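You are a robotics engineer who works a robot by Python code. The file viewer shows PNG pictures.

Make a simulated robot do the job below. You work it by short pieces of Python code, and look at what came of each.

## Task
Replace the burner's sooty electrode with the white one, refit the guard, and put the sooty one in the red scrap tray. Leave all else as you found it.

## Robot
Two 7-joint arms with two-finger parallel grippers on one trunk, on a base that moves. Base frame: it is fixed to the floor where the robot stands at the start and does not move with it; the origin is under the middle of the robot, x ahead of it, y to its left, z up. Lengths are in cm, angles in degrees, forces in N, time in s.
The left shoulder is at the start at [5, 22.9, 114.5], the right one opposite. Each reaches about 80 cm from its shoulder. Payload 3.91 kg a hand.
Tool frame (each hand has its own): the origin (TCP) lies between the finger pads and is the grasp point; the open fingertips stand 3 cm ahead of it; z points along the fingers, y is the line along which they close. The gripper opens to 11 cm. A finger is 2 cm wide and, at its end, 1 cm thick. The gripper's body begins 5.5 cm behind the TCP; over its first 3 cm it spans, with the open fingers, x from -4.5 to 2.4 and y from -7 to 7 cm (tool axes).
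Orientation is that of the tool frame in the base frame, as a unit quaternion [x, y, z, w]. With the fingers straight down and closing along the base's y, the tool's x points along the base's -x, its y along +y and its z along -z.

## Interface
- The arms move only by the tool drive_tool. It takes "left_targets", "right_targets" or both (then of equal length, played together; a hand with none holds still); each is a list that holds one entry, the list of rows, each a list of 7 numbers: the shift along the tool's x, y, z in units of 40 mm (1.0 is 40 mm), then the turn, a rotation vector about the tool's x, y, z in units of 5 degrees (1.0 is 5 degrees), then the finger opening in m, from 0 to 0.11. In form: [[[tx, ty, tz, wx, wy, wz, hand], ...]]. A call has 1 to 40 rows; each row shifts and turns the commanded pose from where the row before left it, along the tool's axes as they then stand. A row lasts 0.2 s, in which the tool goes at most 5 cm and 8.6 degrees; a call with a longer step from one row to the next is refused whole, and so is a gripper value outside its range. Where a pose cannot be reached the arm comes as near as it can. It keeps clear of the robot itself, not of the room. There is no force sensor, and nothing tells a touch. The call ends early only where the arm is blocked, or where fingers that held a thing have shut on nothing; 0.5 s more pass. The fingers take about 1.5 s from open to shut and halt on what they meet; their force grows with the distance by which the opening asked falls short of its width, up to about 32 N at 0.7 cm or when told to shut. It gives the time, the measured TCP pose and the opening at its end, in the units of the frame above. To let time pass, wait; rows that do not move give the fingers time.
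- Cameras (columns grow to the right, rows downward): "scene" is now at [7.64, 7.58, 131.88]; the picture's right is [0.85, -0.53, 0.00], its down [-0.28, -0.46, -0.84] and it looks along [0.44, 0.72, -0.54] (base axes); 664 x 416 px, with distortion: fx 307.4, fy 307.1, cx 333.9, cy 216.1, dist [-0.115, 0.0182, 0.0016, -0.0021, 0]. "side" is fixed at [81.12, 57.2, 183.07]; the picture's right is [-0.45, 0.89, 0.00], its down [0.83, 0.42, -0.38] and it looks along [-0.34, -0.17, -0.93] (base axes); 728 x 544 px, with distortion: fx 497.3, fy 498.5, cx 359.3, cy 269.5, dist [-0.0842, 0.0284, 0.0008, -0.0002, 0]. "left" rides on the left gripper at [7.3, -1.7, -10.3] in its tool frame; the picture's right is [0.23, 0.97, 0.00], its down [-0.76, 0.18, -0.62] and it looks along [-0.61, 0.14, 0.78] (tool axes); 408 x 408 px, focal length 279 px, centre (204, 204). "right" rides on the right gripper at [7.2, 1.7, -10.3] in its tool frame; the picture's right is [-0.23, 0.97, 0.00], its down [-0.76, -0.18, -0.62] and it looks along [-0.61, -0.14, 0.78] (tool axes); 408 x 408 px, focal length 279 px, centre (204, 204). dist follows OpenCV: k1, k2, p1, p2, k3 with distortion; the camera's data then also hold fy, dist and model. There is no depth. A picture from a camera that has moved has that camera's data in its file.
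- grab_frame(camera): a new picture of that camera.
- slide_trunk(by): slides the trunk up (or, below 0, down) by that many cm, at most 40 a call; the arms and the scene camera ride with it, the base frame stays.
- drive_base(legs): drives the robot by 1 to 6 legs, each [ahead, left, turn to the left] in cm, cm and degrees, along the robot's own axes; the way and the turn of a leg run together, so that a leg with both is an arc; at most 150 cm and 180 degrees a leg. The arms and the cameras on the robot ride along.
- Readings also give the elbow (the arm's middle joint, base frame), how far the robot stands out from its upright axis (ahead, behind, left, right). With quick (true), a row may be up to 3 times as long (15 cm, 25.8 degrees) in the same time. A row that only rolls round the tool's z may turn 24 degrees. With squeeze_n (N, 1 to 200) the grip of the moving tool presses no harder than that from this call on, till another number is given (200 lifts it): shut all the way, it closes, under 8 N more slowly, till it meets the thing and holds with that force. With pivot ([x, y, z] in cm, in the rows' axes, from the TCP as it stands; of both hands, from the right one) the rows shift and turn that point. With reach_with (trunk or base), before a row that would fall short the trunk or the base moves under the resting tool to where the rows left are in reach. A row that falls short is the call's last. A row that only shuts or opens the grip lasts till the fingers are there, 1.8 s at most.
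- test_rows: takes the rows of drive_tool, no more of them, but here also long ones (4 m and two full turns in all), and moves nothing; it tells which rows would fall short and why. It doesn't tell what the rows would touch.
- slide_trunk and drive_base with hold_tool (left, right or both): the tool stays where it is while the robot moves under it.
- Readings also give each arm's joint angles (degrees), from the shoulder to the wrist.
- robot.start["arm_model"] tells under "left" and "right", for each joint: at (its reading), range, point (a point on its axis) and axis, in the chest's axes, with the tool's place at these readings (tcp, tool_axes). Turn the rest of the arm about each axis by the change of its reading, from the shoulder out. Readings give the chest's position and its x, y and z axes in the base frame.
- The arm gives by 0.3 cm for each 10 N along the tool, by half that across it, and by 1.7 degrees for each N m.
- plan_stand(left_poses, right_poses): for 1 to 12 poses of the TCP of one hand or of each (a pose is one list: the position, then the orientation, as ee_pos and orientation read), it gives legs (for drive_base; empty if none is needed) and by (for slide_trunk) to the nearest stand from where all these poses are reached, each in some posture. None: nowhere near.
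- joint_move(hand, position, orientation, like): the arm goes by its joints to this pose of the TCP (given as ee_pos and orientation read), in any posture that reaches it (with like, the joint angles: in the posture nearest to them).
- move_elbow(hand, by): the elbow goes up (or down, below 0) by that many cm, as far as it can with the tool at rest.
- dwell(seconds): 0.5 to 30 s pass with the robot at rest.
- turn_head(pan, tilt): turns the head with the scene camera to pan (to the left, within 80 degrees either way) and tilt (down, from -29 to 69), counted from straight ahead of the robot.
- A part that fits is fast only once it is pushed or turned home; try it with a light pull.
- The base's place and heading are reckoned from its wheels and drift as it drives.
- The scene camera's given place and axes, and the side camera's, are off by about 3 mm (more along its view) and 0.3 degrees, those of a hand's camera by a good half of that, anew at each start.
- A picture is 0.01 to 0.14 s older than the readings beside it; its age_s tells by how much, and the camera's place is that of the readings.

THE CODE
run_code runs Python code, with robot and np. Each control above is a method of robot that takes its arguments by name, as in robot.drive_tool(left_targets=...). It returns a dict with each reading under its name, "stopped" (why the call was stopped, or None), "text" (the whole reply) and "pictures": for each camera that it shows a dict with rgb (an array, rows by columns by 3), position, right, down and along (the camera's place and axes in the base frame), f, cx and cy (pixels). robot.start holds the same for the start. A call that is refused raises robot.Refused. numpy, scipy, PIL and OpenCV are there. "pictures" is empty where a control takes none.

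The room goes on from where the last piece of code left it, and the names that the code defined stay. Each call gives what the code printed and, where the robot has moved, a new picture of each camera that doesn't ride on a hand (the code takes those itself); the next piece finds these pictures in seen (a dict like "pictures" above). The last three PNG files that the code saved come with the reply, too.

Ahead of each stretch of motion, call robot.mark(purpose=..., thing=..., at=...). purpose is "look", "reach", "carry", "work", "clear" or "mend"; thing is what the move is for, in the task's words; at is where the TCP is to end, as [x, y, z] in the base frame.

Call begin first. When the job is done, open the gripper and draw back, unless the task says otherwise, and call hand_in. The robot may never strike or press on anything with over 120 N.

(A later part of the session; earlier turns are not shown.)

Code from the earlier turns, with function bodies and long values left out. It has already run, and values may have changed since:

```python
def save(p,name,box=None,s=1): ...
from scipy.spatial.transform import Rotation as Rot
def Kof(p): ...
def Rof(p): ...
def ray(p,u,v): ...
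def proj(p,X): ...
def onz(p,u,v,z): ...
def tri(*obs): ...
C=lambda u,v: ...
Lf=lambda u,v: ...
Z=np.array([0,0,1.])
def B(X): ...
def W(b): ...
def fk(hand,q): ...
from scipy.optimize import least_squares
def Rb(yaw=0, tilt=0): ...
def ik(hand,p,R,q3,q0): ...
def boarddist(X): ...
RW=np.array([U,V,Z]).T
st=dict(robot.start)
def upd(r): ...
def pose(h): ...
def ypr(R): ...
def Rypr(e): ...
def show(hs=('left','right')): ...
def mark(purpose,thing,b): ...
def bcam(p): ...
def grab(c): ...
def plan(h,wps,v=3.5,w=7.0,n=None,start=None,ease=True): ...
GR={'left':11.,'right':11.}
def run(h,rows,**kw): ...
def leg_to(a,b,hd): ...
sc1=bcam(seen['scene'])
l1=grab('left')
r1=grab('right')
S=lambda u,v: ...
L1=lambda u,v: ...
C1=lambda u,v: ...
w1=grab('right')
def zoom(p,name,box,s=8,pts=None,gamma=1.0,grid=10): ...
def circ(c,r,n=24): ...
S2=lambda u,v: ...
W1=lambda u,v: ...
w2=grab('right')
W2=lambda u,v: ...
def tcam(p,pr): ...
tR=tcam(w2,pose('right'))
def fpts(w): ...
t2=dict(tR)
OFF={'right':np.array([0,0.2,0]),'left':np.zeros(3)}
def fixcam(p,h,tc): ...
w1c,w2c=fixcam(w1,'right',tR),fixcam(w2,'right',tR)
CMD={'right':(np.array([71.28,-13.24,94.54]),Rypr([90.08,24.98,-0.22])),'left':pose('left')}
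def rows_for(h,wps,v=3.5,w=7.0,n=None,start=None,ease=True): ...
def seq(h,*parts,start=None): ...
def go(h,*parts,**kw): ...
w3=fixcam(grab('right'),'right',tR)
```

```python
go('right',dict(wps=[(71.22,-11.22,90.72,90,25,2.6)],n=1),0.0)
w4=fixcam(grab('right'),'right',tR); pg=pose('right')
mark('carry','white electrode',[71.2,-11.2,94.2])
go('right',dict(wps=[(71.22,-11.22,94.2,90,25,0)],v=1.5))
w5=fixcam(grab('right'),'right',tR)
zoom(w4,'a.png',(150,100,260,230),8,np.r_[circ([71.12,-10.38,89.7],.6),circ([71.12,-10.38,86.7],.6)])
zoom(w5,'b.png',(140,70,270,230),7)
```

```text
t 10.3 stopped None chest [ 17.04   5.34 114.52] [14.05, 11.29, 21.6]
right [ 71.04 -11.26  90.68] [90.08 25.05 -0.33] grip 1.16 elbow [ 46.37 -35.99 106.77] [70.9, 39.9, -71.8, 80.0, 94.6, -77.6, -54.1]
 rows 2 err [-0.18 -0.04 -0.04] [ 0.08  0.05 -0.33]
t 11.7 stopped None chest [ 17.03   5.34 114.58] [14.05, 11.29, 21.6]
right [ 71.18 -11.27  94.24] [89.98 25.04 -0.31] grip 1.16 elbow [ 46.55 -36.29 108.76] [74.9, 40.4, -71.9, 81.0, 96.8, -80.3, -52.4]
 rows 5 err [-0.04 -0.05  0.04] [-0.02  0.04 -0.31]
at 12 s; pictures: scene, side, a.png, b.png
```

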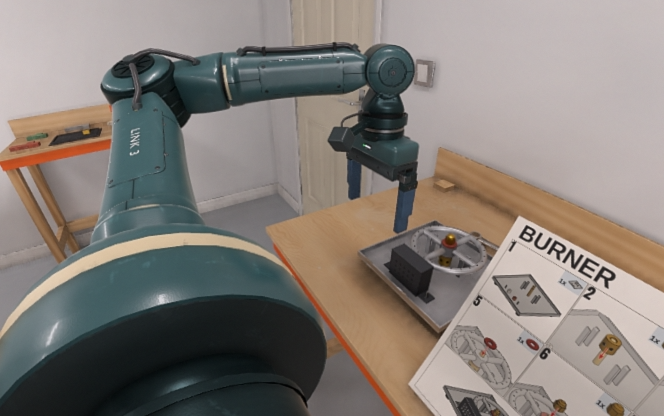

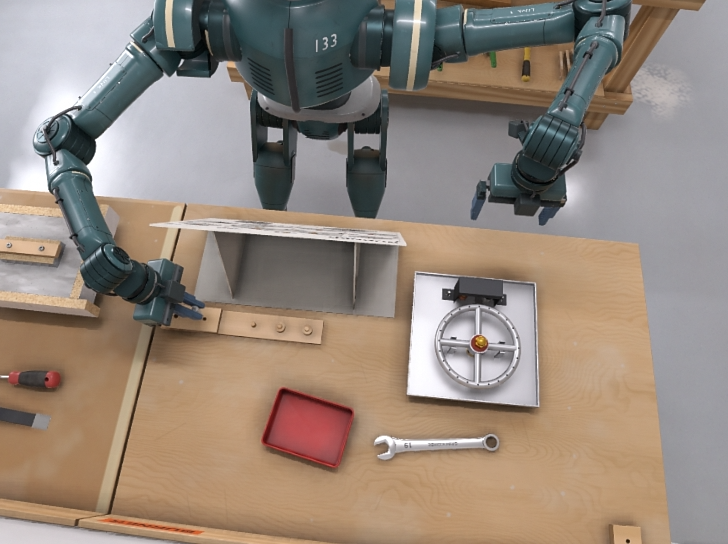

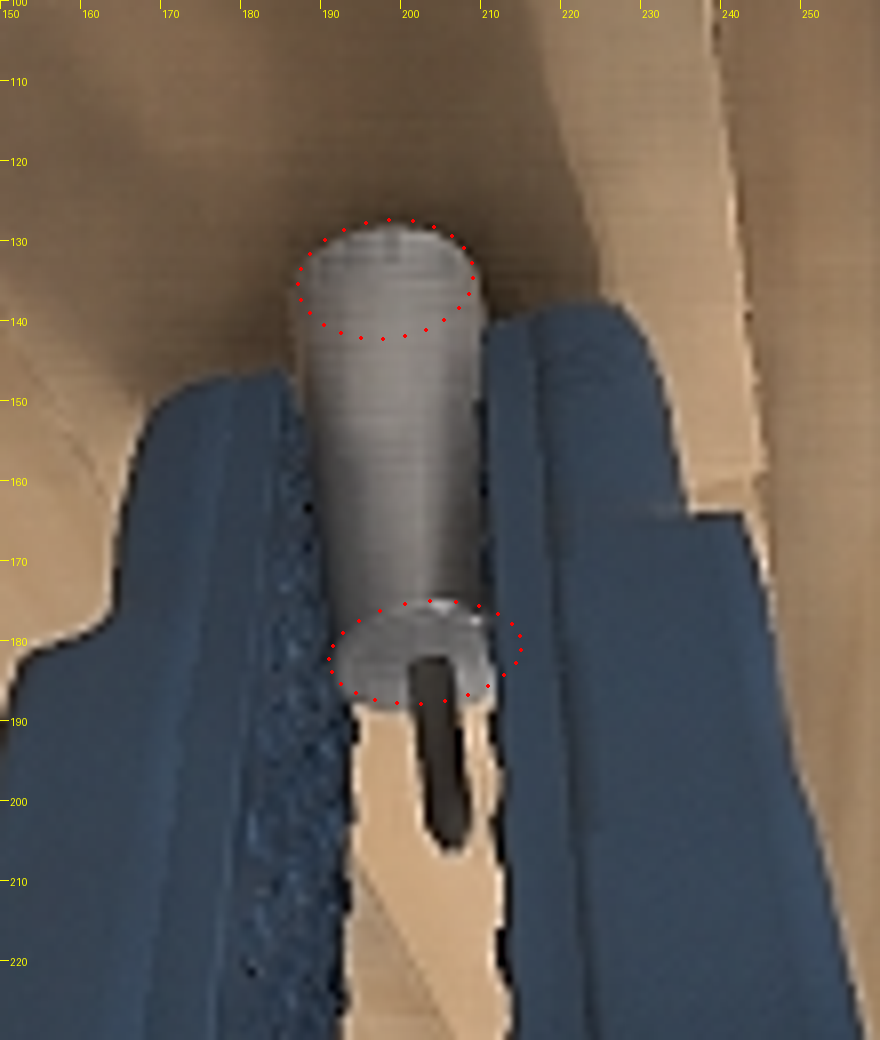

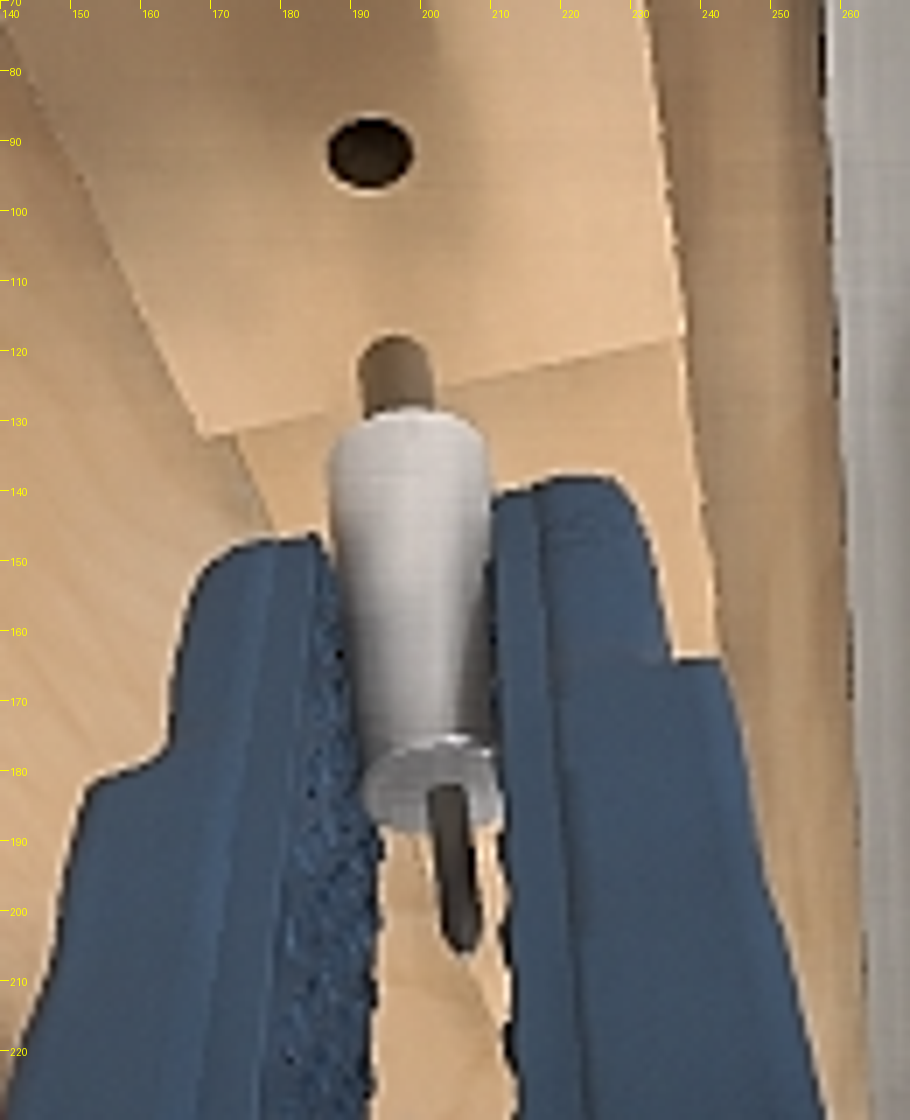

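```python
print('hole',onz(w5,192.8,91.8,86.7), tri((w5,192.8,91.8),(w4,198.7,135.3),(w3,196.0,138.4)))
print('wall',onz(sc1,210,200,0),onz(sc1,275,196,0),onz(sc1,60,255,0))
def evalstand(ch,hd,verbose=True):
    Rz=Rot.from_euler('z',hd,degrees=True).as_matrix(); ch=np.array(ch,float)
    for h,n,p,R in (('right','ins',[61.2,45.7,92.5],Rb(10,25)),('right','gpick',[50.5,44,91.5],Rb(0,15)),('right','gfit',[61.2,43.6,93.5],Rb(0,15)),('right','gfit hi',[61.2,43.6,100],Rb(0,15)),
        ('left','g',[61.6,43.6,93.5],Rb(0,0)),('left','gset',[50.5,44,91.5],Rb(0,0)),('left','soot',[62.5,45.7,92.5],Rb(0,-15)),('left','soot hi',[62.5,45.7,97],Rb(0,-15)),('left','tray',[88,17,88.5],Rb(-50,45))):
        sg=-1 if h=='right' else 1
        for q3 in (55,80):
            q,c=ik(h,Rz.T@(np.array(p)-ch),Rz.T@R,sg*q3,[70,20,sg*q3,90,90,-80,30])
            pts=fk(h,q)[2]@Rz.T+ch
            seg=np.r_[np.linspace(pts[1],pts[3],20),np.linspace(pts[3],pts[5],30)]
            print('  ',h,n,q.round(0),round(c,2),'elbow',pts[3].round(0),'clr',boarddist(seg).min().round(1))
evalstand([22.5,48,114.5],-28)
```

```text
hole [ 71.3  -10.32  86.7 ] (array([ 71.23, -10.06,  86.42]), array([0.11, 0.08, 0.03]))
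wall [ 54.13 268.18   0.  ] [106.1  243.85   0.  ] [-61.11 247.96   0.  ]
   right ins [  30.  -21.  -55.  101.    5. -111.   24.] 0.0 elbow [36. 29. 91.] clr 13.8
   right ins [ 66.  -6. -80. 101.  45. -94.  60.] 0.0 elbow [ 43.  17. 102.] clr 10.5
   right gpick [  51.   -4.  -75.  118.   44. -115.   72.] 2.25 elbow [40. 18. 96.] clr 13.3
   right gpick [  58.   -4.  -80.  117.   49. -112.   79.] 0.0 elbow [41. 16. 99.] clr 13.1
   right gfit [  49.  -15.  -61.   95.   31. -115.   49.] 0.19 elbow [41. 23. 96.] clr 10.2
   right gfit [ 72.  -7. -80.  95.  59. -98.  68.] 0.0 elbow [ 45.  17. 106.] clr 9.8
   right gfit hi [  66.  -13.  -63.   95.   50. -115.   60.] 0.32 elbow [ 45.  20. 103.] clr 10.9
   right gfit hi [ 86.  -7. -80.  95.  73. -96.  71.] 0.0 elbow [ 46.  16. 113.] clr 12.3
   left g [  35.   36.  -32.  127.   64. -115.   89.] 47.36 elbow [60. 73. 94.] clr 20.9
   left g [  31.   35.  -27.  128.   62. -115.   86.] 71.64 elbow [59. 74. 93.] clr 22.2
   left gset [  28.   34.  -39.  142.   63. -115.  104.] 57.46 elbow [57. 74. 92.] clr 22.9
   left gset [  21.   33.  -32.  144.   60. -115.   98.] 83.17 elbow [55. 75. 90.] clr 24.3
   left soot [  33.   38.  -28.  120.   77. -115.   87.] 41.54 elbow [60. 75. 95.] clr 23.1
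   left soot [  30.   37.  -24.  121.   76. -115.   85.] 64.86 elbow [59. 75. 94.] clr 24.2
   left soot hi [  42.   41.  -30.  121.   86. -115.   93.] 44.26 elbow [62. 75. 98.] clr 23.4
   left soot hi [  39.   41.  -26.  122.   85. -115.   92.] 68.19 elbow [61. 75. 97.] clr 24.5
   left tray [ 70. -23.  51.  24. -36. -46. -27.] 2.28 elbow [ 57.  43. 106.] clr 11.3
   left tray [ 76. -23.  79.  19. -61. -41. -28.] 2.76 elbow [ 58.  43. 108.] clr 11.1
at 12 s; pictures: none, as the robot has not moved
```

```python
def evalstand(ch,hd):
    Rz=Rot.from_euler('z',hd,degrees=True).as_matrix(); ch=np.array(ch,float); print(ch,hd)
    for h,n,p,R in (('right','ins',[61.2,45.7,92.5],Rb(10,25)),('right','gpick',[50.5,44,91.5],Rb(0,15)),('right','gfit',[61.2,43.6,93.5],Rb(0,15)),
        ('left','g',[61.6,43.6,93.5],Rb(0,0)),('left','ghi',[61.6,43.6,101],Rb(0,0)),('left','gset',[50.5,44,91.5],Rb(0,0)),('left','soot',[62.5,45.7,92.5],Rb(0,-15)),('left','soot hi',[62.5,45.7,97],Rb(0,-15)),('left','tray',[88,17,88.5],Rb(-50,45))):
        for q3 in (-70,-90):
            q,c=ik(h,Rz.T@(np.array(p)-ch),Rz.T@R,q3,[70,20,q3,90,90,-80,30])
            pts=fk(h,q)[2]@Rz.T+ch
            seg=np.r_[np.linspace(pts[1],pts[3],20),np.linspace(pts[3],pts[5],30)]
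            print('  ',h,n,q.round(0),round(c,2),'elbow',pts[3].round(0),'clr',boarddist(seg).min().round(1))
evalstand([22.5,48,114.5],-28)
evalstand([22.5,46,114.5],-28)
```

```text
[ 22.5  48.  114.5] -28
   right ins [  52.  -10.  -70.  101.   32. -103.   49.] 0.0 elbow [41. 20. 96.] clr 10.6
   right ins [ 79.  -5. -90. 101.  56. -84.  68.] 0.0 elbow [ 45.  15. 108.] clr 11.1
   right gpick [  53.   -4.  -77.  117.   45. -115.   74.] 0.24 elbow [40. 18. 96.] clr 13.1
   right gpick [ 75.  -2. -90. 117.  62. -97.  89.] 0.0 elbow [ 44.  14. 106.] clr 14.3
   right gfit [  60.  -10.  -70.   95.   46. -108.   60.] 0.0 elbow [ 43.  19. 100.] clr 9.6
   right gfit [ 84.  -6. -90.  95.  70. -87.  73.] 0.0 elbow [ 45.  16. 111.] clr 10.5
   left g [  69.   43.  -70.  123.   79. -103.  104.] 0.0 elbow [ 67.  73. 106.] clr 15.9
   left g [ 86.  45. -90. 123.  86. -89. 106.] 0.0 elbow [ 68.  73. 113.] clr 15.9
   left ghi [  82.   42.  -70.  122.   93. -106.  107.] 0.0 elbow [ 68.  72. 112.] clr 18.1
   left ghi [100.  45. -90. 122. 100. -92. 105.] 0.0 elbow [ 68.  73. 119.] clr 18.1
   left gset [  58.   33.  -70.  138.   72. -110.  125.] 0.0 elbow [ 65.  68. 101.] clr 19.2
   left gset [ 80.  36. -90. 138.  80. -92. 130.] 0.0 elbow [ 68.  68. 110.] clr 19.2
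   left soot [ 68.  48. -70. 115.  93. -98.  94.] 0.0 elbow [ 66.  75. 107.] clr 18.6
   left soot [ 84.  50. -90. 115. 100. -87.  92.] 0.0 elbow [ 67.  76. 112.] clr 18.6
   left soot hi [  75.   48.  -70.  115.  100. -101.   96.] 0.0 elbow [ 67.  75. 109.] clr 19.0
   left soot hi [ 91.  50. -90. 115. 106. -90.  93.] 0.0 elbow [ 67.  76. 115.] clr 19.0
   left tray [ 70.   6. -70.  43.  50. -43.  19.] 0.0 elbow [ 64.  53. 104.] clr 16.5
   left tray [ 77.   7. -90.  43.  64. -37.  25.] 0.0 elbow [ 65.  53. 108.] clr 16.4
[ 22.5  46.  114.5] -28
   right ins [  50.  -13.  -70.   98.   29. -104.   48.] 0.0 elbow [41. 20. 96.] clr 10.5
   right ins [ 78.  -9. -90.  98.  55. -84.  69.] 0.0 elbow [ 46.  15. 108.] clr 10.8
   right gpick [  53.   -8.  -78.  115.   44. -115.   76.] 0.34 elbow [41. 17. 96.] clr 12.6
   right gpick [ 74.  -6. -90. 115.  61. -98.  90.] 0.0 elbow [ 45.  14. 106.] clr 13.5
   right gfit [  59.  -13.  -70.   93.   44. -108.   60.] 0.0 elbow [ 43.  19. 100.] clr 9.5
   right gfit [ 84.  -9. -90.  93.  70. -87.  74.] 0.0 elbow [ 46.  15. 111.] clr 10.3
   left g [  68.   47.  -70.  126.   80. -102.  103.] 0.0 elbow [ 66.  73. 107.] clr 15.9
   left g [ 86.  49. -90. 126.  86. -89. 105.] 0.0 elbow [ 67.  73. 113.] clr 15.9
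   left ghi [  82.   47.  -70.  125.   94. -105.  106.] 0.0 elbow [ 68.  72. 112.] clr 18.1
   left ghi [100.  49. -90. 125. 100. -92. 104.] 0.0 elbow [ 67.  73. 118.] clr 18.1
   left gset [  58.   37.  -70.  141.   73. -109.  125.] 0.0 elbow [ 65.  68. 101.] clr 19.2
   left gset [ 79.  40. -90. 141.  79. -92. 129.] 0.0 elbow [ 68.  68. 110.] clr 19.2
   left soot [ 67.  52. -70. 118.  94. -97.  92.] 0.0 elbow [ 66.  75. 107.] clr 18.6
   left soot [ 84.  54. -90. 118. 100. -87.  91.] 0.0 elbow [ 66.  76. 112.] clr 18.6
   left soot hi [  75.   52.  -70.  118.  100. -100.   94.] 0.0 elbow [ 66.  75. 110.] clr 19.0
   left soot hi [ 91.  54. -90. 118. 106. -90.  92.] 0.0 elbow [ 66.  76. 115.] clr 19.0
   left tray [ 68.  10. -70.  51.  49. -45.  21.] 0.0 elbow [ 65.  54. 104.] clr 16.9
   left tray [ 77.  12. -90.  51.  62. -38.  29.] 0.0 elbow [ 66.  54. 108.] clr 16.7
at 12 s; pictures: none, as the robot has not moved
```

```python
pE,RE=pg
EB=RE.T@(np.array([71.08,-10.36,86.7])-pE); EA=RE.T@Z; print('in hand',EB,EA)
wp=[(70,-19,99,88,25,0),(64,-24,101.5,82,25,0),(55,-23,103,68,22,0),(48.5,-14,104,48,18,0),(48.5,-3,104,30,15,0)]
rows,s=seq('right',dict(wps=wp,v=4,w=7.5)); t=robot.test_rows(right_targets=[rows]); print(t['text'])
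if 'every row is in reach' in t['text']:
    mark('carry','white electrode',[48.5,-3,104])
    go('right',dict(wps=wp,v=4,w=7.5))
```

```text
in hand [ 0.87 -0.02  3.98] [-0.42 -0.01 -0.91]
every row is in reach
t 15.4 stopped None chest [ 17.17   5.31 114.56] [14.05, 11.29, 21.6]
right [ 48.38  -3.11 104.01] [30.12 15.21 -0.24] grip 1.16 elbow [ 48.32 -34.35 115.5 ] [91.1, 36.7, -72.1, 137.0, 89.7, -97.0, 69.6]
 rows 16 err [-0.12 -0.11  0.01] [ 0.12  0.21 -0.24]
at 15 s; pictures: scene, side
```

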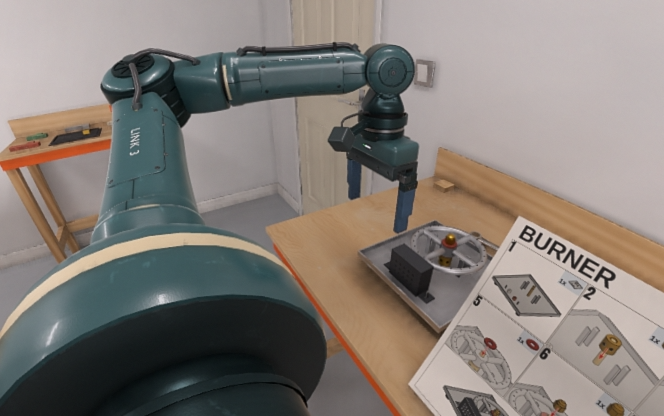

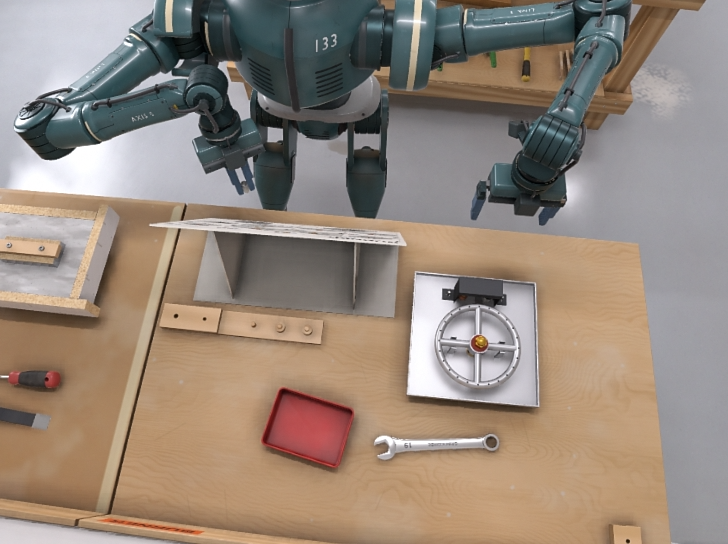

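```python
lg=leg_to(22,47,-27); print(lg)
rel={h:(pose(h)[1].T@(CMD[h][0]-pose(h)[0]),pose(h)[1].T@CMD[h][1]) for h in CMD}
mark('carry','white electrode',[46,25.4,104])
r=upd(robot.drive_base(legs=[lg])); print(r['stopped']); show()
for h in CMD:
    p,R=pose(h); CMD[h]=(p+R@rel[h][0]*0.5,R)
l2=grab('left'); r2=fixcam(grab('right'),'right',tR); save(l2,'a.png',None,2.5); save(r2,'b.png',None,2.5)
```

```text
[-5.180235674271679, 42.0471970021577, -26.900000000000002]
None
t 19.7 stopped None chest [ 21.83  47.25 114.54] [2.67, 51.68, -4.9]
left [ 72.25  67.33 108.45] [-26.17  -0.     0.  ] grip 11.0 elbow [ 52.23  89.86 125.28] [-7.9, 110.1, 19.2, 110.6, 112.4, -92.6, 25.9]
right [ 45.95  25.82 103.87] [ 3.61 15.17 -0.11] grip 1.16 elbow [ 31.97  -2.11 115.77] [91.0, 36.8, -72.1, 137.1, 89.7, -97.0, 69.4]
at 20 s; pictures: scene, side, a.png, b.png
```

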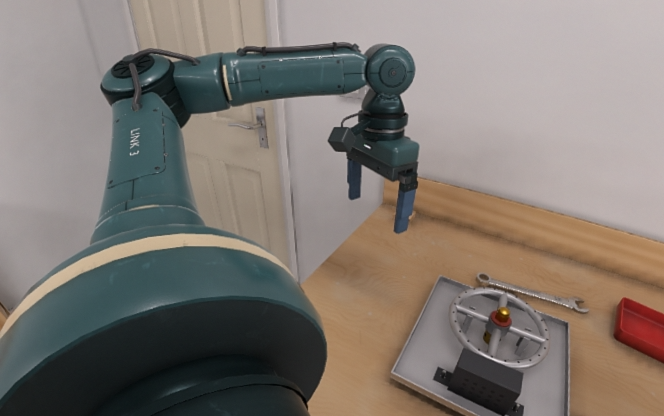

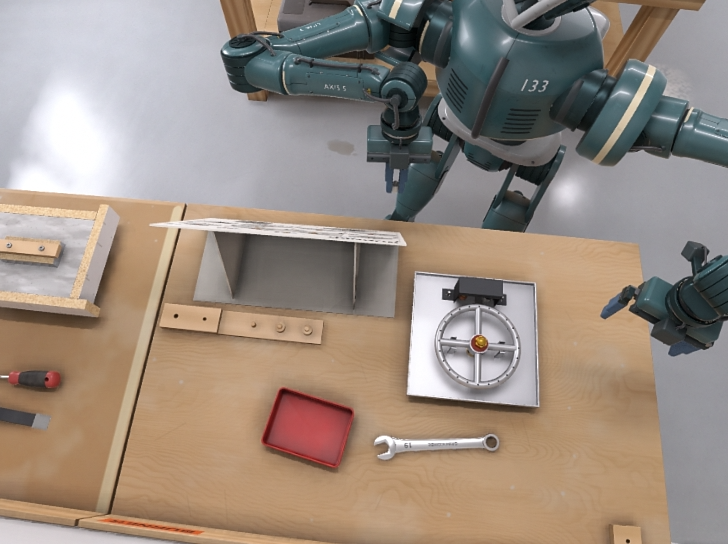

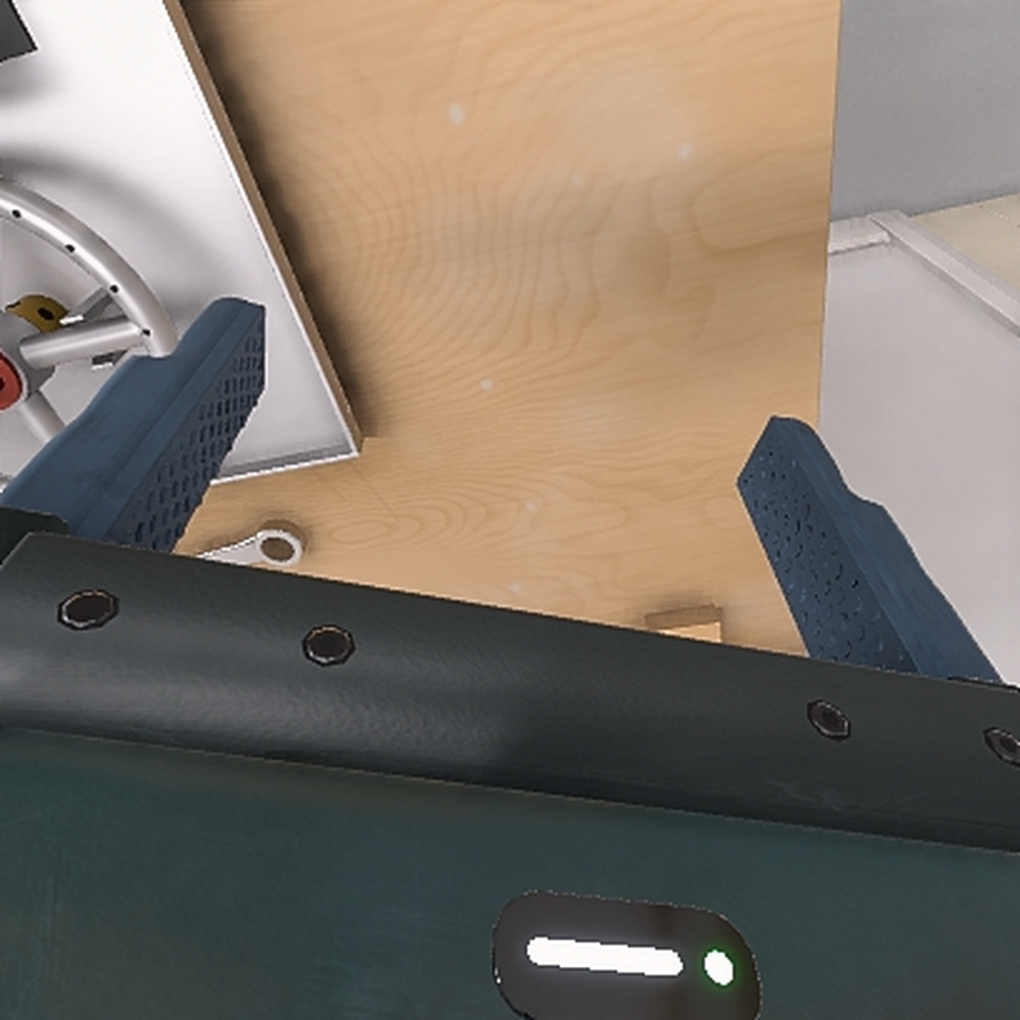

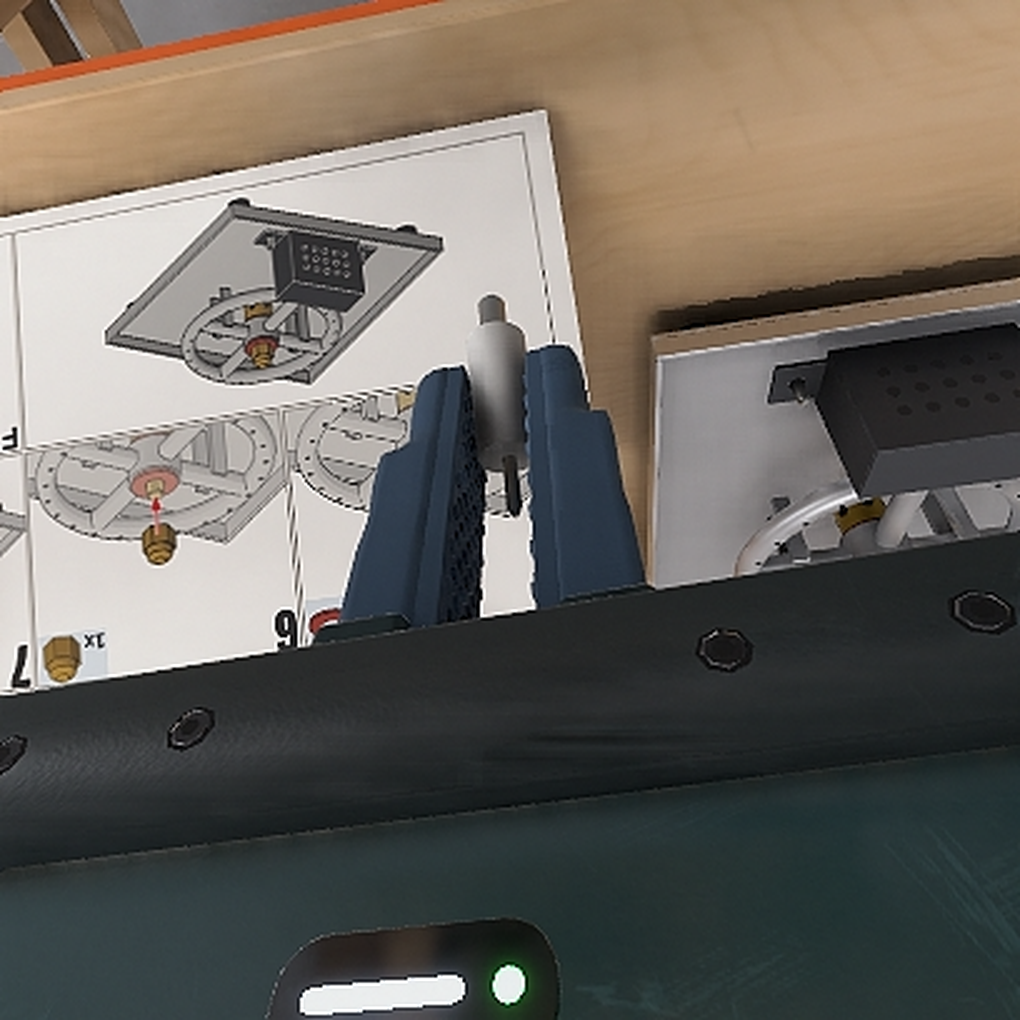

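```python
sc2=bcam(seen['scene'])
robot.mark(purpose='look',thing='guard',at=[float(x) for x in st['left_ee_pos']])
upd(robot.turn_head(pan=20,tilt=48)); sc3=grab('scene')
tL=tcam(l2,pose('left')); print(tL['position'],Rof(tL))
print((proj(tL,[[1,-5.6,3],[-1,-5.6,3],[1,5.6,3],[-1,5.6,3]])).round(1).tolist())
zoom(tL,'a.png',(50,100,370,270),4,fpts(11.19),gamma=.7)
u,v=proj(sc3,[[64,43.6,90]])[0].astype(int); print(u,v)
zoom(sc3,'b.png',(u-95,v-75,u+95,v+75),6,gamma=.8)
zoom(r2,'c.png',(250,110,408,230),7,gamma=.7)
```

```text
[  7.29  -1.69 -10.36] [[ 0.22  0.97 -0.  ]
 [-0.76  0.18 -0.62]
 [-0.61  0.14  0.78]]
[[97.6, 118.5], [97.9, 153.9], [307.3, 163.0], [292.2, 191.8]]
321 234
at 21 s; pictures: scene, side, a.png, b.png, c.png
```

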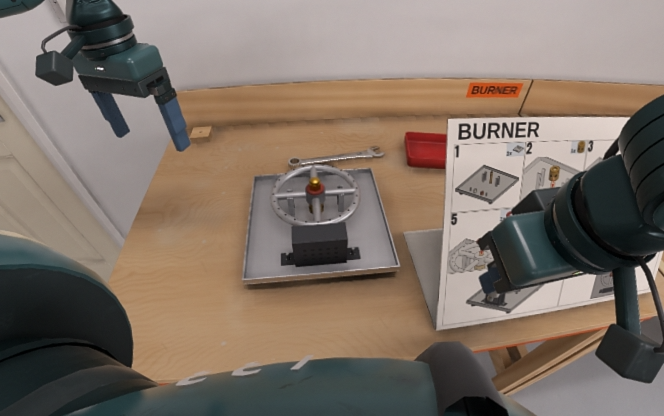

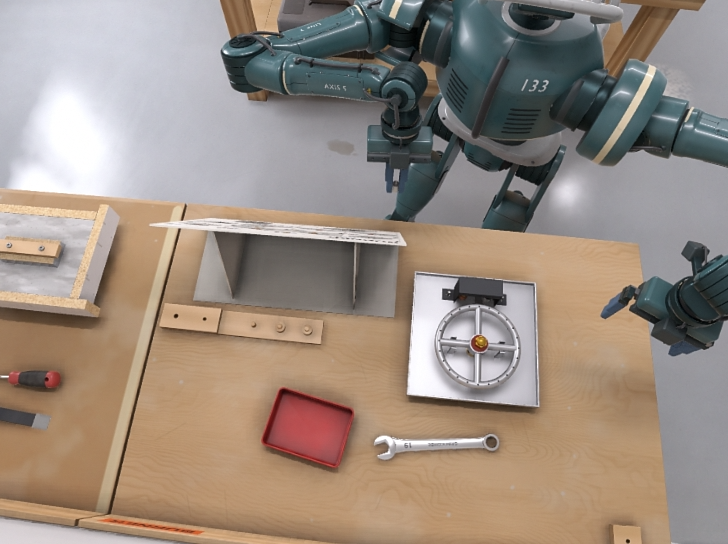

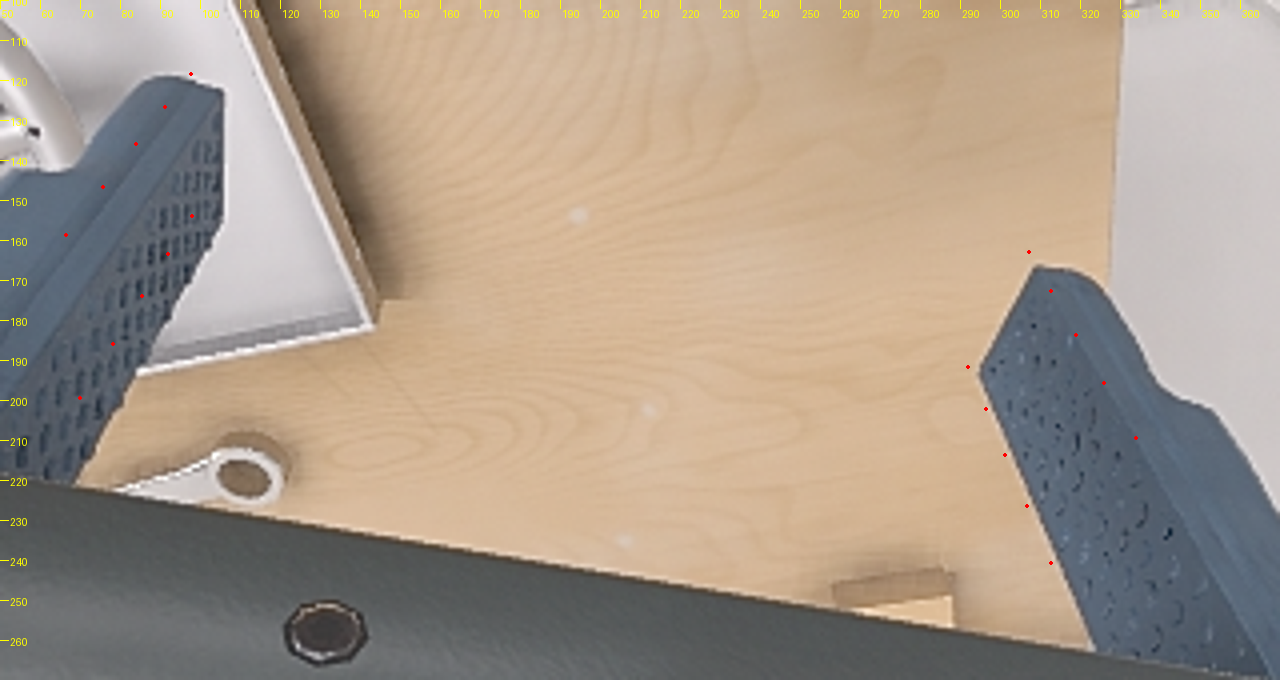

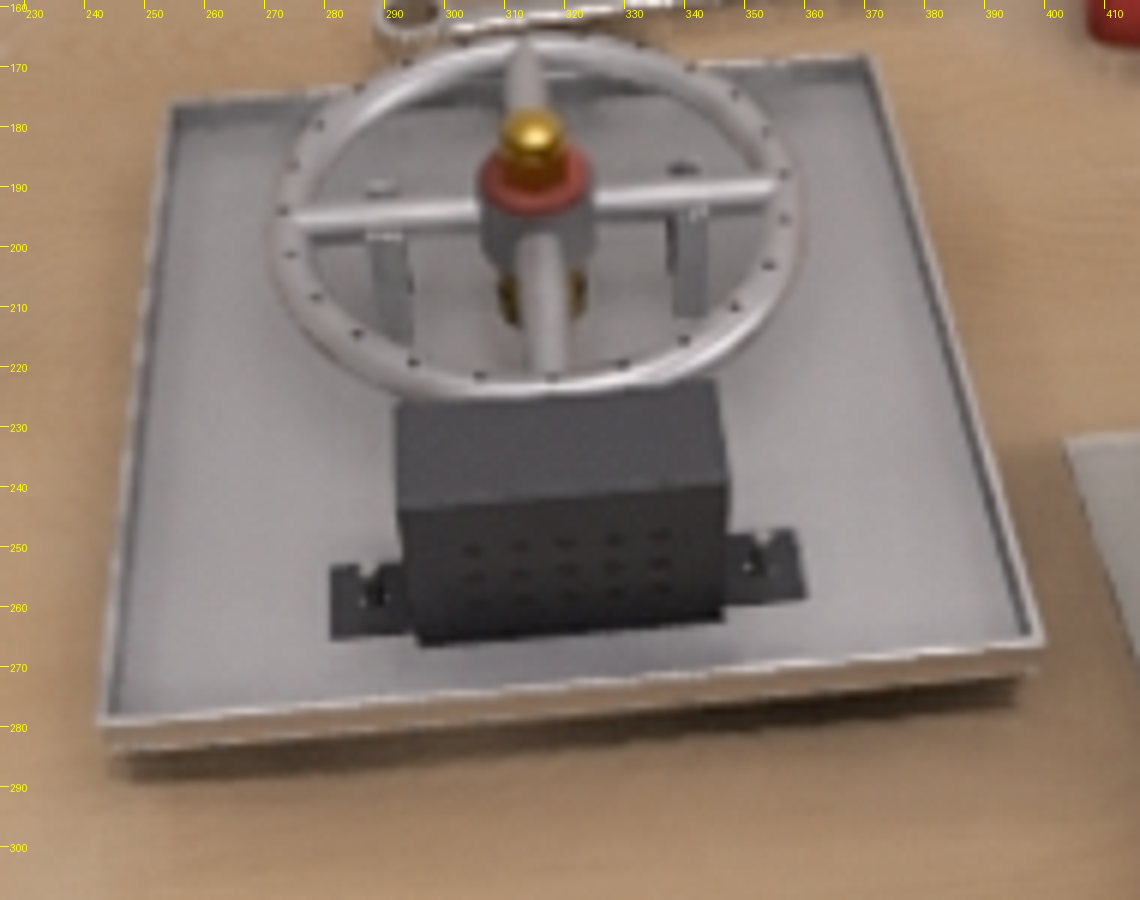

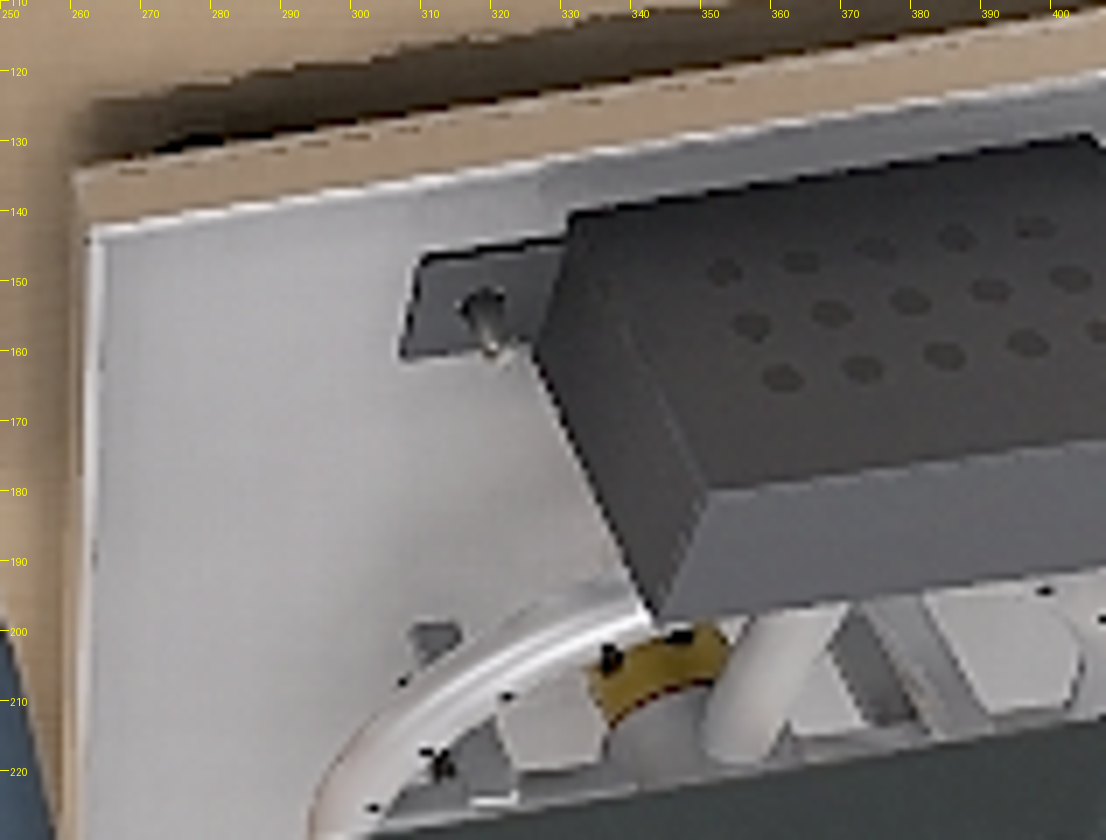

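```python
def nomcam(h):
    s=1 if h=='left' else -1
    r=np.array([s*0.2282,np.sqrt(1-0.2282**2),0]); f=np.array([-r[1],r[0],0]); c=0.7818; sn=np.sqrt(1-c*c)
    al=f*sn+Z*c
    return dict(position=np.array([7.26 if h=='left' else 7.24,-s*1.7,-10.3]),right=r,down=np.cross(al,r),along=al,f=278.6,cx=204.,cy=204.)
NC={h:nomcam(h) for h in('left','right')}
def campose(p,h):  # tool pose from raw camera data
    R=Rot.from_matrix(Rof(p).T@Rof(NC[h])).as_matrix(); return p['position']-R@NC[h]['position'],R
for n,p,h in(('w1',w1,'right'),('w2',w2,'right'),('l1',l1,'left'),('l2',l2,'left'),('r1',r1,'right')):
    t,R=campose(p,h); print(n,t,ypr(R))
for n,p in(('w3',w3),('w4',w4),('w5',w5),('r2',r2)):
    t,R=campose(p,'right'); print(n,t-R@OFF['right'],ypr(R))
def adj(c,x):
    q=dict(c); Rc=Rof(c); q['position']=c['position']+Rc.T@x[:3]
    Rn=Rot.from_rotvec(np.radians(x[3:6])).as_matrix().T@Rc; q['right'],q['down'],q['along']=Rn; return q
FO={'left':[(11,1,-1,105.7,122.3),(11,-1,-1,105.7,155.5),(11,1,1,309,166.3),(11,-1,1,294.8,192.8)],
    'right':[(11,1,-1,98.2,164.5),(11,-1,-1,113.5,191.5),(11,1,1,308,119.7),(11,-1,1,308.3,154.3),(3.7,1,-1,162.3,150.8),(3.7,-1,-1,173,179),(3.7,1,1,234.8,135.3)]}
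BO={'left':[(-2,87,608),(-1,328,645),(1,828,719)],'right':[(2,981,611),(1,724,649),(-1,190,728)]}
def res(x):
    cs={'left':adj(NC['left'],x[:6]),'right':adj(NC['right'],x[6:12])}; dl,hx,bx,bz,y1,y2=x[12:]; r=[]
    for h in cs:
        for w,sx,sy,u,v in FO[h]: r+=list((proj(cs[h],[sx*hx,sy*(w+dl)/2,3])[0]-[u,v])/0.6)
        for k,u,v in BO[h]: r+=list((proj(cs[h],[bx,np.sign(k)*(y1 if abs(k)==1 else y2),bz])[0]-[u/2.5,v/2.5])/0.6)
    return np.r_[r,x[:12]/np.tile([.15,.15,.25,.17,.17,.17],2),(hx-1)/.05]
s=least_squares(res,np.r_[np.zeros(12),.15,1,2.4,-6,2.5,4.5]); print(s.x,s.cost); print(s.fun[:-13]*.6)
CAL={'left':s.x[:6],'right':s.x[6:12]}
for h in CAL: print(h,adj(NC[h],CAL[h])['position'])
```

```text
w1 [ 71.14 -20.14  98.91] [89.8  24.88  0.36]
w2 [ 71.27 -13.31  94.55] [90.16 24.91 -0.41]
l1 [ 53.21  45.84 108.53] [ 0.13 -0.07 -0.04]
l2 [ 72.2   67.37 108.5 ] [-26.37  -0.06   0.07]
r1 [ 45.69   9.54 110.5 ] [ 0.16 -0.01 -0.08]
w3 [ 71.05 -11.39  90.63] [90.09 25.   -0.38]
w4 [ 71.2  -11.21  90.69] [90.15 24.87 -0.32]
w5 [ 71.3  -11.29  94.22] [90.01 25.03 -0.31]
r2 [ 45.98  25.81 103.87] [ 3.68 15.11 -0.15]
[-0.25 -0.07 -0.36  0.03 -0.04  0.    0.07 -0.05  0.02  0.    0.15 -0.08
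  0.14  0.95  2.31 -6.34  2.51  4.58] 8.059315422626357
[ 0.08  0.19 -0.4  -0.21  0.26 -0.11 -0.01  0.1   0.13  0.17 -0.2  -0.26
  0.    0.07  0.5  -0.19 -0.04  0.3   0.15 -0.15 -0.21 -0.87  0.12 -0.11
  0.    1.06 -0.32 -0.01  0.17  0.15 -0.21  0.07 -0.02 -0.25]
left [  7.47  -2.01 -10.54]
right [  7.25   1.77 -10.25]
at 21 s; pictures: none, as the robot has not moved
```

```python
TC={h:adj(NC[h],CAL[h]) for h in CAL}
def camat(h,pr,rgb=None):
    t,R=pr; c=TC[h]; q=dict(c); q['position']=t+R@c['position']
    for k in('right','down','along'): q[k]=R@c[k]
    q['rgb']=rgb; q['pose']=pr; return q
def avgpose(ps): return np.mean([p[0] for p in ps],0),Rot.from_matrix([p[1] for p in ps]).mean().as_matrix()
def hand(h,verbose=True):
    r=robot.grab_frame(camera=h); p=bcam(r['pictures'][h]); cp=campose(p,h)
    if verbose: print(h,'cam pose',cp[0],ypr(cp[1]),'| read',pose(h)[0],ypr(pose(h)[1]),'| cmd',CMD[h][0],ypr(CMD[h][1]))
    return camat(h,avgpose([cp,pose(h)]),p['rgb'])
r=robot.grab_frame(camera='right'); print(r['text'])
r3=hand('right'); r3=hand('right'); l3=hand('left')
C3=lambda u,v:(sc3,226+u/6,159+v/6)
R3=lambda u,v:(r3,250+u/7,110+v/7)
print('gFR',tri(C3(731,483),R3(708,491)),'gBR',tri(C3(716,378),R3(655,621)))
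print('gFRb',tri(C3(725,621),R3(568,212)),'gFLb',tri(C3(417,647),R3(1090,133)))
print('tabFR',tri(C3(808,599),R3(421,256)),'tabBR',tri(C3(794,529),R3(399,360)))
print('panFR',tri(C3(1045,643),R3(88,229)),'panBL',tri(C3(168,101),(l3,143.5,181.8)),'gBL',tri(C3(395,403),(l3,37/2.5,47/2.5)))
for x in((399,509),(731,483),(716,378),(395,403)): print(onz(*C3(*x),93.4))
for x in((98,722),(1045,643),(873,52),(168,101)): print(onz(*C3(*x),88.1))
print('board BL',tri((sc3,437,330),(r3,546/2.5,109/2.5)))
print('tray', [onz(sc3,*x,87.3) for x in((409,143),(406,132))])
```

```text
taken
right cam pose [ 45.98  25.84 103.88] [ 3.68 15.11 -0.17] | read [ 45.95  25.85 103.88] [ 3.61 15.17 -0.11] | cmd [ 46.03  25.84 103.86] [ 3.61 15.17 -0.11]
right cam pose [ 45.98  25.84 103.88] [ 3.68 15.11 -0.17] | read [ 45.95  25.85 103.88] [ 3.61 15.17 -0.11] | cmd [ 46.03  25.84 103.86] [ 3.61 15.17 -0.11]
left cam pose [ 72.19  67.41 108.5 ] [-26.36  -0.05   0.06] | read [ 72.24  67.36 108.45] [-26.17  -0.     0.  ] | cmd [ 72.25  67.33 108.45] [-26.17  -0.     0.  ]
gFR (array([60.08, 39.89, 93.43]), array([0.2, 0.2])) gBR (array([63.38, 39.85, 93.48]), array([0.1, 0.1]))
gFRb (array([60.09, 39.86, 87.2 ]), array([0.19, 0.19])) gFLb (array([60.26, 48.29, 87.07]), array([0.18, 0.18]))
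tabFR (array([60.49, 37.49, 87.29]), array([0.19, 0.19])) tabBR (array([62.91, 37.46, 87.32]), array([0.23, 0.23]))
panFR (array([57.66, 31.63, 88.39]), array([0.21, 0.21])) panBL (array([83.11, 56.31, 87.83]), array([0.14, 0.14])) gBL (array([64.47, 50.08, 89.88]), array([2.2, 2.2]))
[59.97 48.2  93.4 ]
[59.87 40.   93.4 ]
[63.32 39.9  93.4 ]
[63.4  48.22 93.4 ]
[57.94 56.59 88.1 ]
[57.61 31.66 88.1 ]
[82.46 31.48 88.1 ]
[82.59 56.3  88.1 ]
board BL (array([47.68, 28.05, 85.69]), array([0.19, 0.19]))
tray [array([91.79, 20.31, 87.3 ]), array([96.58, 19.69, 87.3 ])]
at 21 s; pictures: none, as the robot has not moved
```

```python
wp=[(63,49,103.5,-3,0,10.6),(61.6,44.05,99.3,0,0,10.4)]
rows,s=seq('left',dict(wps=wp,v=4)); print(len(rows),robot.test_rows(left_targets=[rows])['text'])
rows2,s=seq('left',dict(wps=wp,v=4),dict(wps=[(61.6,44,93.4,0,0,10.4)],n=2),dict(wps=[(61.6,44,101,0,0,10.4)],n=2),dict(wps=[(51,45,100,0,0,10.4)],n=3),dict(wps=[(51,45,91.5,0,0,10.4)],n=2),dict(wps=[(51,45,99,0,0,10.4)],n=2),dict(wps=[(62.5,46,97,0,-15,10.4)],n=4),dict(wps=[(62.5,46,92.3,0,-15,10.4)],n=2))
t=robot.test_rows(left_targets=[rows2]); print(t['text'])
if 'every row is in reach' in t['text']:
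    mark('reach','guard',[61.7,44.05,93.4])
    go('left',dict(wps=wp,v=4)); g1=hand('left'); save(g1,'a.png',None,2.5); zoom(g1,'b.png',(100,80,320,220),5,gamma=.7)
```

```text
10 every row is in reach
left hand would fall short: row 19 (row 19: joint 1, 2 at its end (1 is at the shoulder); short by 1.6 cm and 0.0 degrees; another posture of the arm reaches the last pose; with reach_with the robot looks for a place from which the rows are in reach)
at 21 s; pictures: scene, side
```

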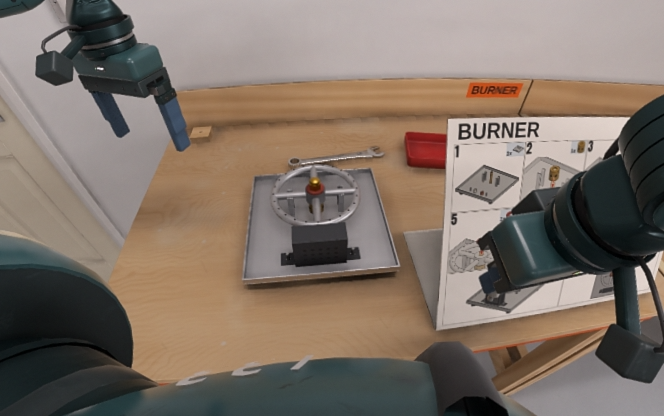

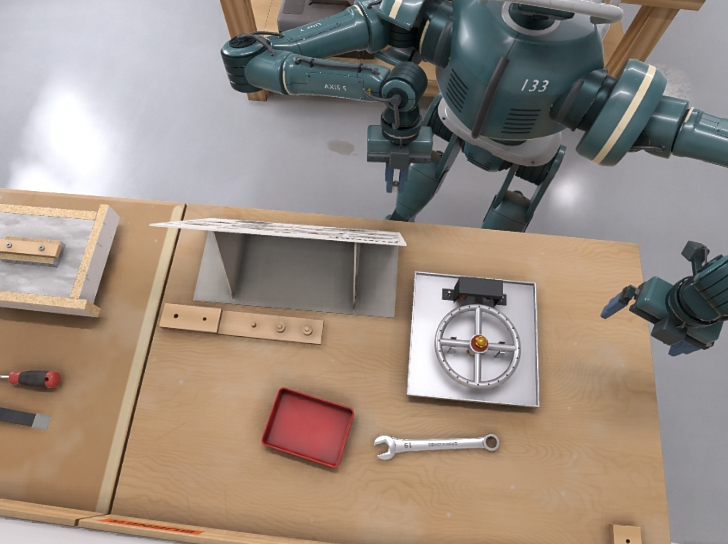

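```python
ch=B(st['chest position']); Rc=RW.T@np.array(st['chest axes']).T
def ikB(h,p,R,q3): return ik(h,Rc.T@(np.array(p)-ch),Rc.T@R,q3,[80,30,q3,100,90,-80,60])
q0=np.array(st['left_joint angles'])
for q3 in (-80,-90):
    q1,c=ikB('left',[61.6,44.05,100],Rb(0,0),q3); print(q1,c)
    for t in np.linspace(0,1,11):
        p,R,pts=fk('left',q0+(q1-q0)*t); print('  ',Rc@p+ch,ypr(Rc@R),Rc@pts[3]+ch)
```

```text
[ 89.09  44.58 -80.   121.35  94.34 -98.32 103.42] 1.3305056135047953e-27
   [ 72.15  67.37 108.55] [-26.39  -0.03   0.  ] [ 52.39  89.92 125.44]
   [ 71.58  68.91 106.43] [-16.35  -0.57  -4.24] [ 51.4   91.73 122.17]
   [ 70.92  68.78 104.03] [-8.66 -2.63 -8.48] [ 51.25  92.59 118.62]
   [ 70.24  67.12 101.77] [ -3.41  -5.61 -12.02] [ 51.95  92.5  115.13]
   [69.5  64.21 99.99] [ -0.39  -8.78 -14.41] [ 53.43  91.49 112.07]
   [68.6  60.47 98.87] [  0.88 -11.4  -15.42] [ 55.54  89.63 109.75]
   [67.45 56.37 98.43] [  0.99 -12.86 -14.93] [ 58.05  87.07 108.41]
   [66.02 52.36 98.53] [  0.57 -12.72 -12.92] [ 60.69  83.97 108.21]
   [64.41 48.82 98.95] [  0.1  -10.66  -9.52] [ 63.18  80.53 109.21]
   [62.84 46.   99.48] [-0.12 -6.45 -5.07] [ 65.21  76.94 111.36]
   [ 61.6   44.05 100.  ] [-0. -0.  0.] [ 66.55  73.37 114.51]
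[ 97.93  45.13 -90.   121.35  97.7  -91.88 102.74] 1.5945898538745814e-28
   [ 72.15  67.37 108.55] [-26.39  -0.03   0.  ] [ 52.39  89.92 125.44]
   [ 71.61  68.83 106.42] [-16.17  -0.3   -4.81] [ 51.3   91.78 122.19]
   [ 70.98  68.51 104.  ] [-8.48 -2.27 -9.72] [ 51.14  92.65 118.64]
   [ 70.32  66.54 101.77] [ -3.44  -5.33 -13.88] [ 51.91  92.52 115.2 ]
   [ 69.56  63.29 100.09] [ -0.81  -8.62 -16.77] [ 53.53  91.44 112.26]
   [68.58 59.26 99.12] [ -0.   -11.38 -18.08] [ 55.79  89.51 110.19]
   [67.28 54.99 98.81] [ -0.28 -12.95 -17.61] [ 58.44  86.89 109.24]
   [65.68 51.   98.98] [ -0.89 -12.89 -15.3 ] [ 61.14  83.79 109.55]
   [63.98 47.69 99.34] [ -1.22 -10.85 -11.3 ] [ 63.55  80.43 111.15]
   [62.49 45.34 99.7 ] [-0.96 -6.61 -5.99] [ 65.36  77.01 113.95]
   [ 61.6   44.05 100.  ] [ 0. -0.  0.] [ 66.28  73.73 117.75]
at 21 s; pictures: none, as the robot has not moved
```

```python
tgt=[61.0,44.05,103]
q1,c=ikB('left',tgt,Rb(0,0),-78); print(q1)
mark('reach','guard',[61.7,44.05,93.4])
r=upd(robot.joint_move(hand='left',position=[float(x) for x in W(tgt)],orientation=[float(x) for x in Rot.from_matrix(RW@Rb(0,0)).as_quat()],like=[float(x) for x in q1]))
CMD['left']=(np.array(tgt,float),Rb(0,0)); show()
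g1=hand('left'); save(g1,'a.png',None,2.5); zoom(g1,'b.png',(130,0,350,140),5,gamma=.7)
```

```text
[  92.71   43.8   -78.    121.15   98.96 -100.8   104.8 ]
t 24.9 stopped None chest [ 21.79  47.36 114.37] [2.66, 51.69, -4.9]
left [ 61.04  44.25 103.19] [-0.25 -0.11  0.02] grip 11.0 elbow [ 66.74  72.57 115.24] [91.1, 43.4, -76.1, 120.9, 98.5, -102.2, 104.8]
right [ 45.95  25.86 103.88] [ 3.61 15.17 -0.11] grip 1.16 elbow [ 31.76  -2.12 115.28] [90.7, 36.7, -71.7, 137.0, 89.7, -97.3, 69.4]
left cam pose [ 61.1   44.1  102.95] [-0.22 -0.12  0.14] | read [ 61.04  44.25 103.19] [-0.25 -0.11  0.02] | cmd [ 61.    44.05 103.  ] [ 0. -0.  0.]
at 25 s; pictures: scene, side, a.png, b.png
```

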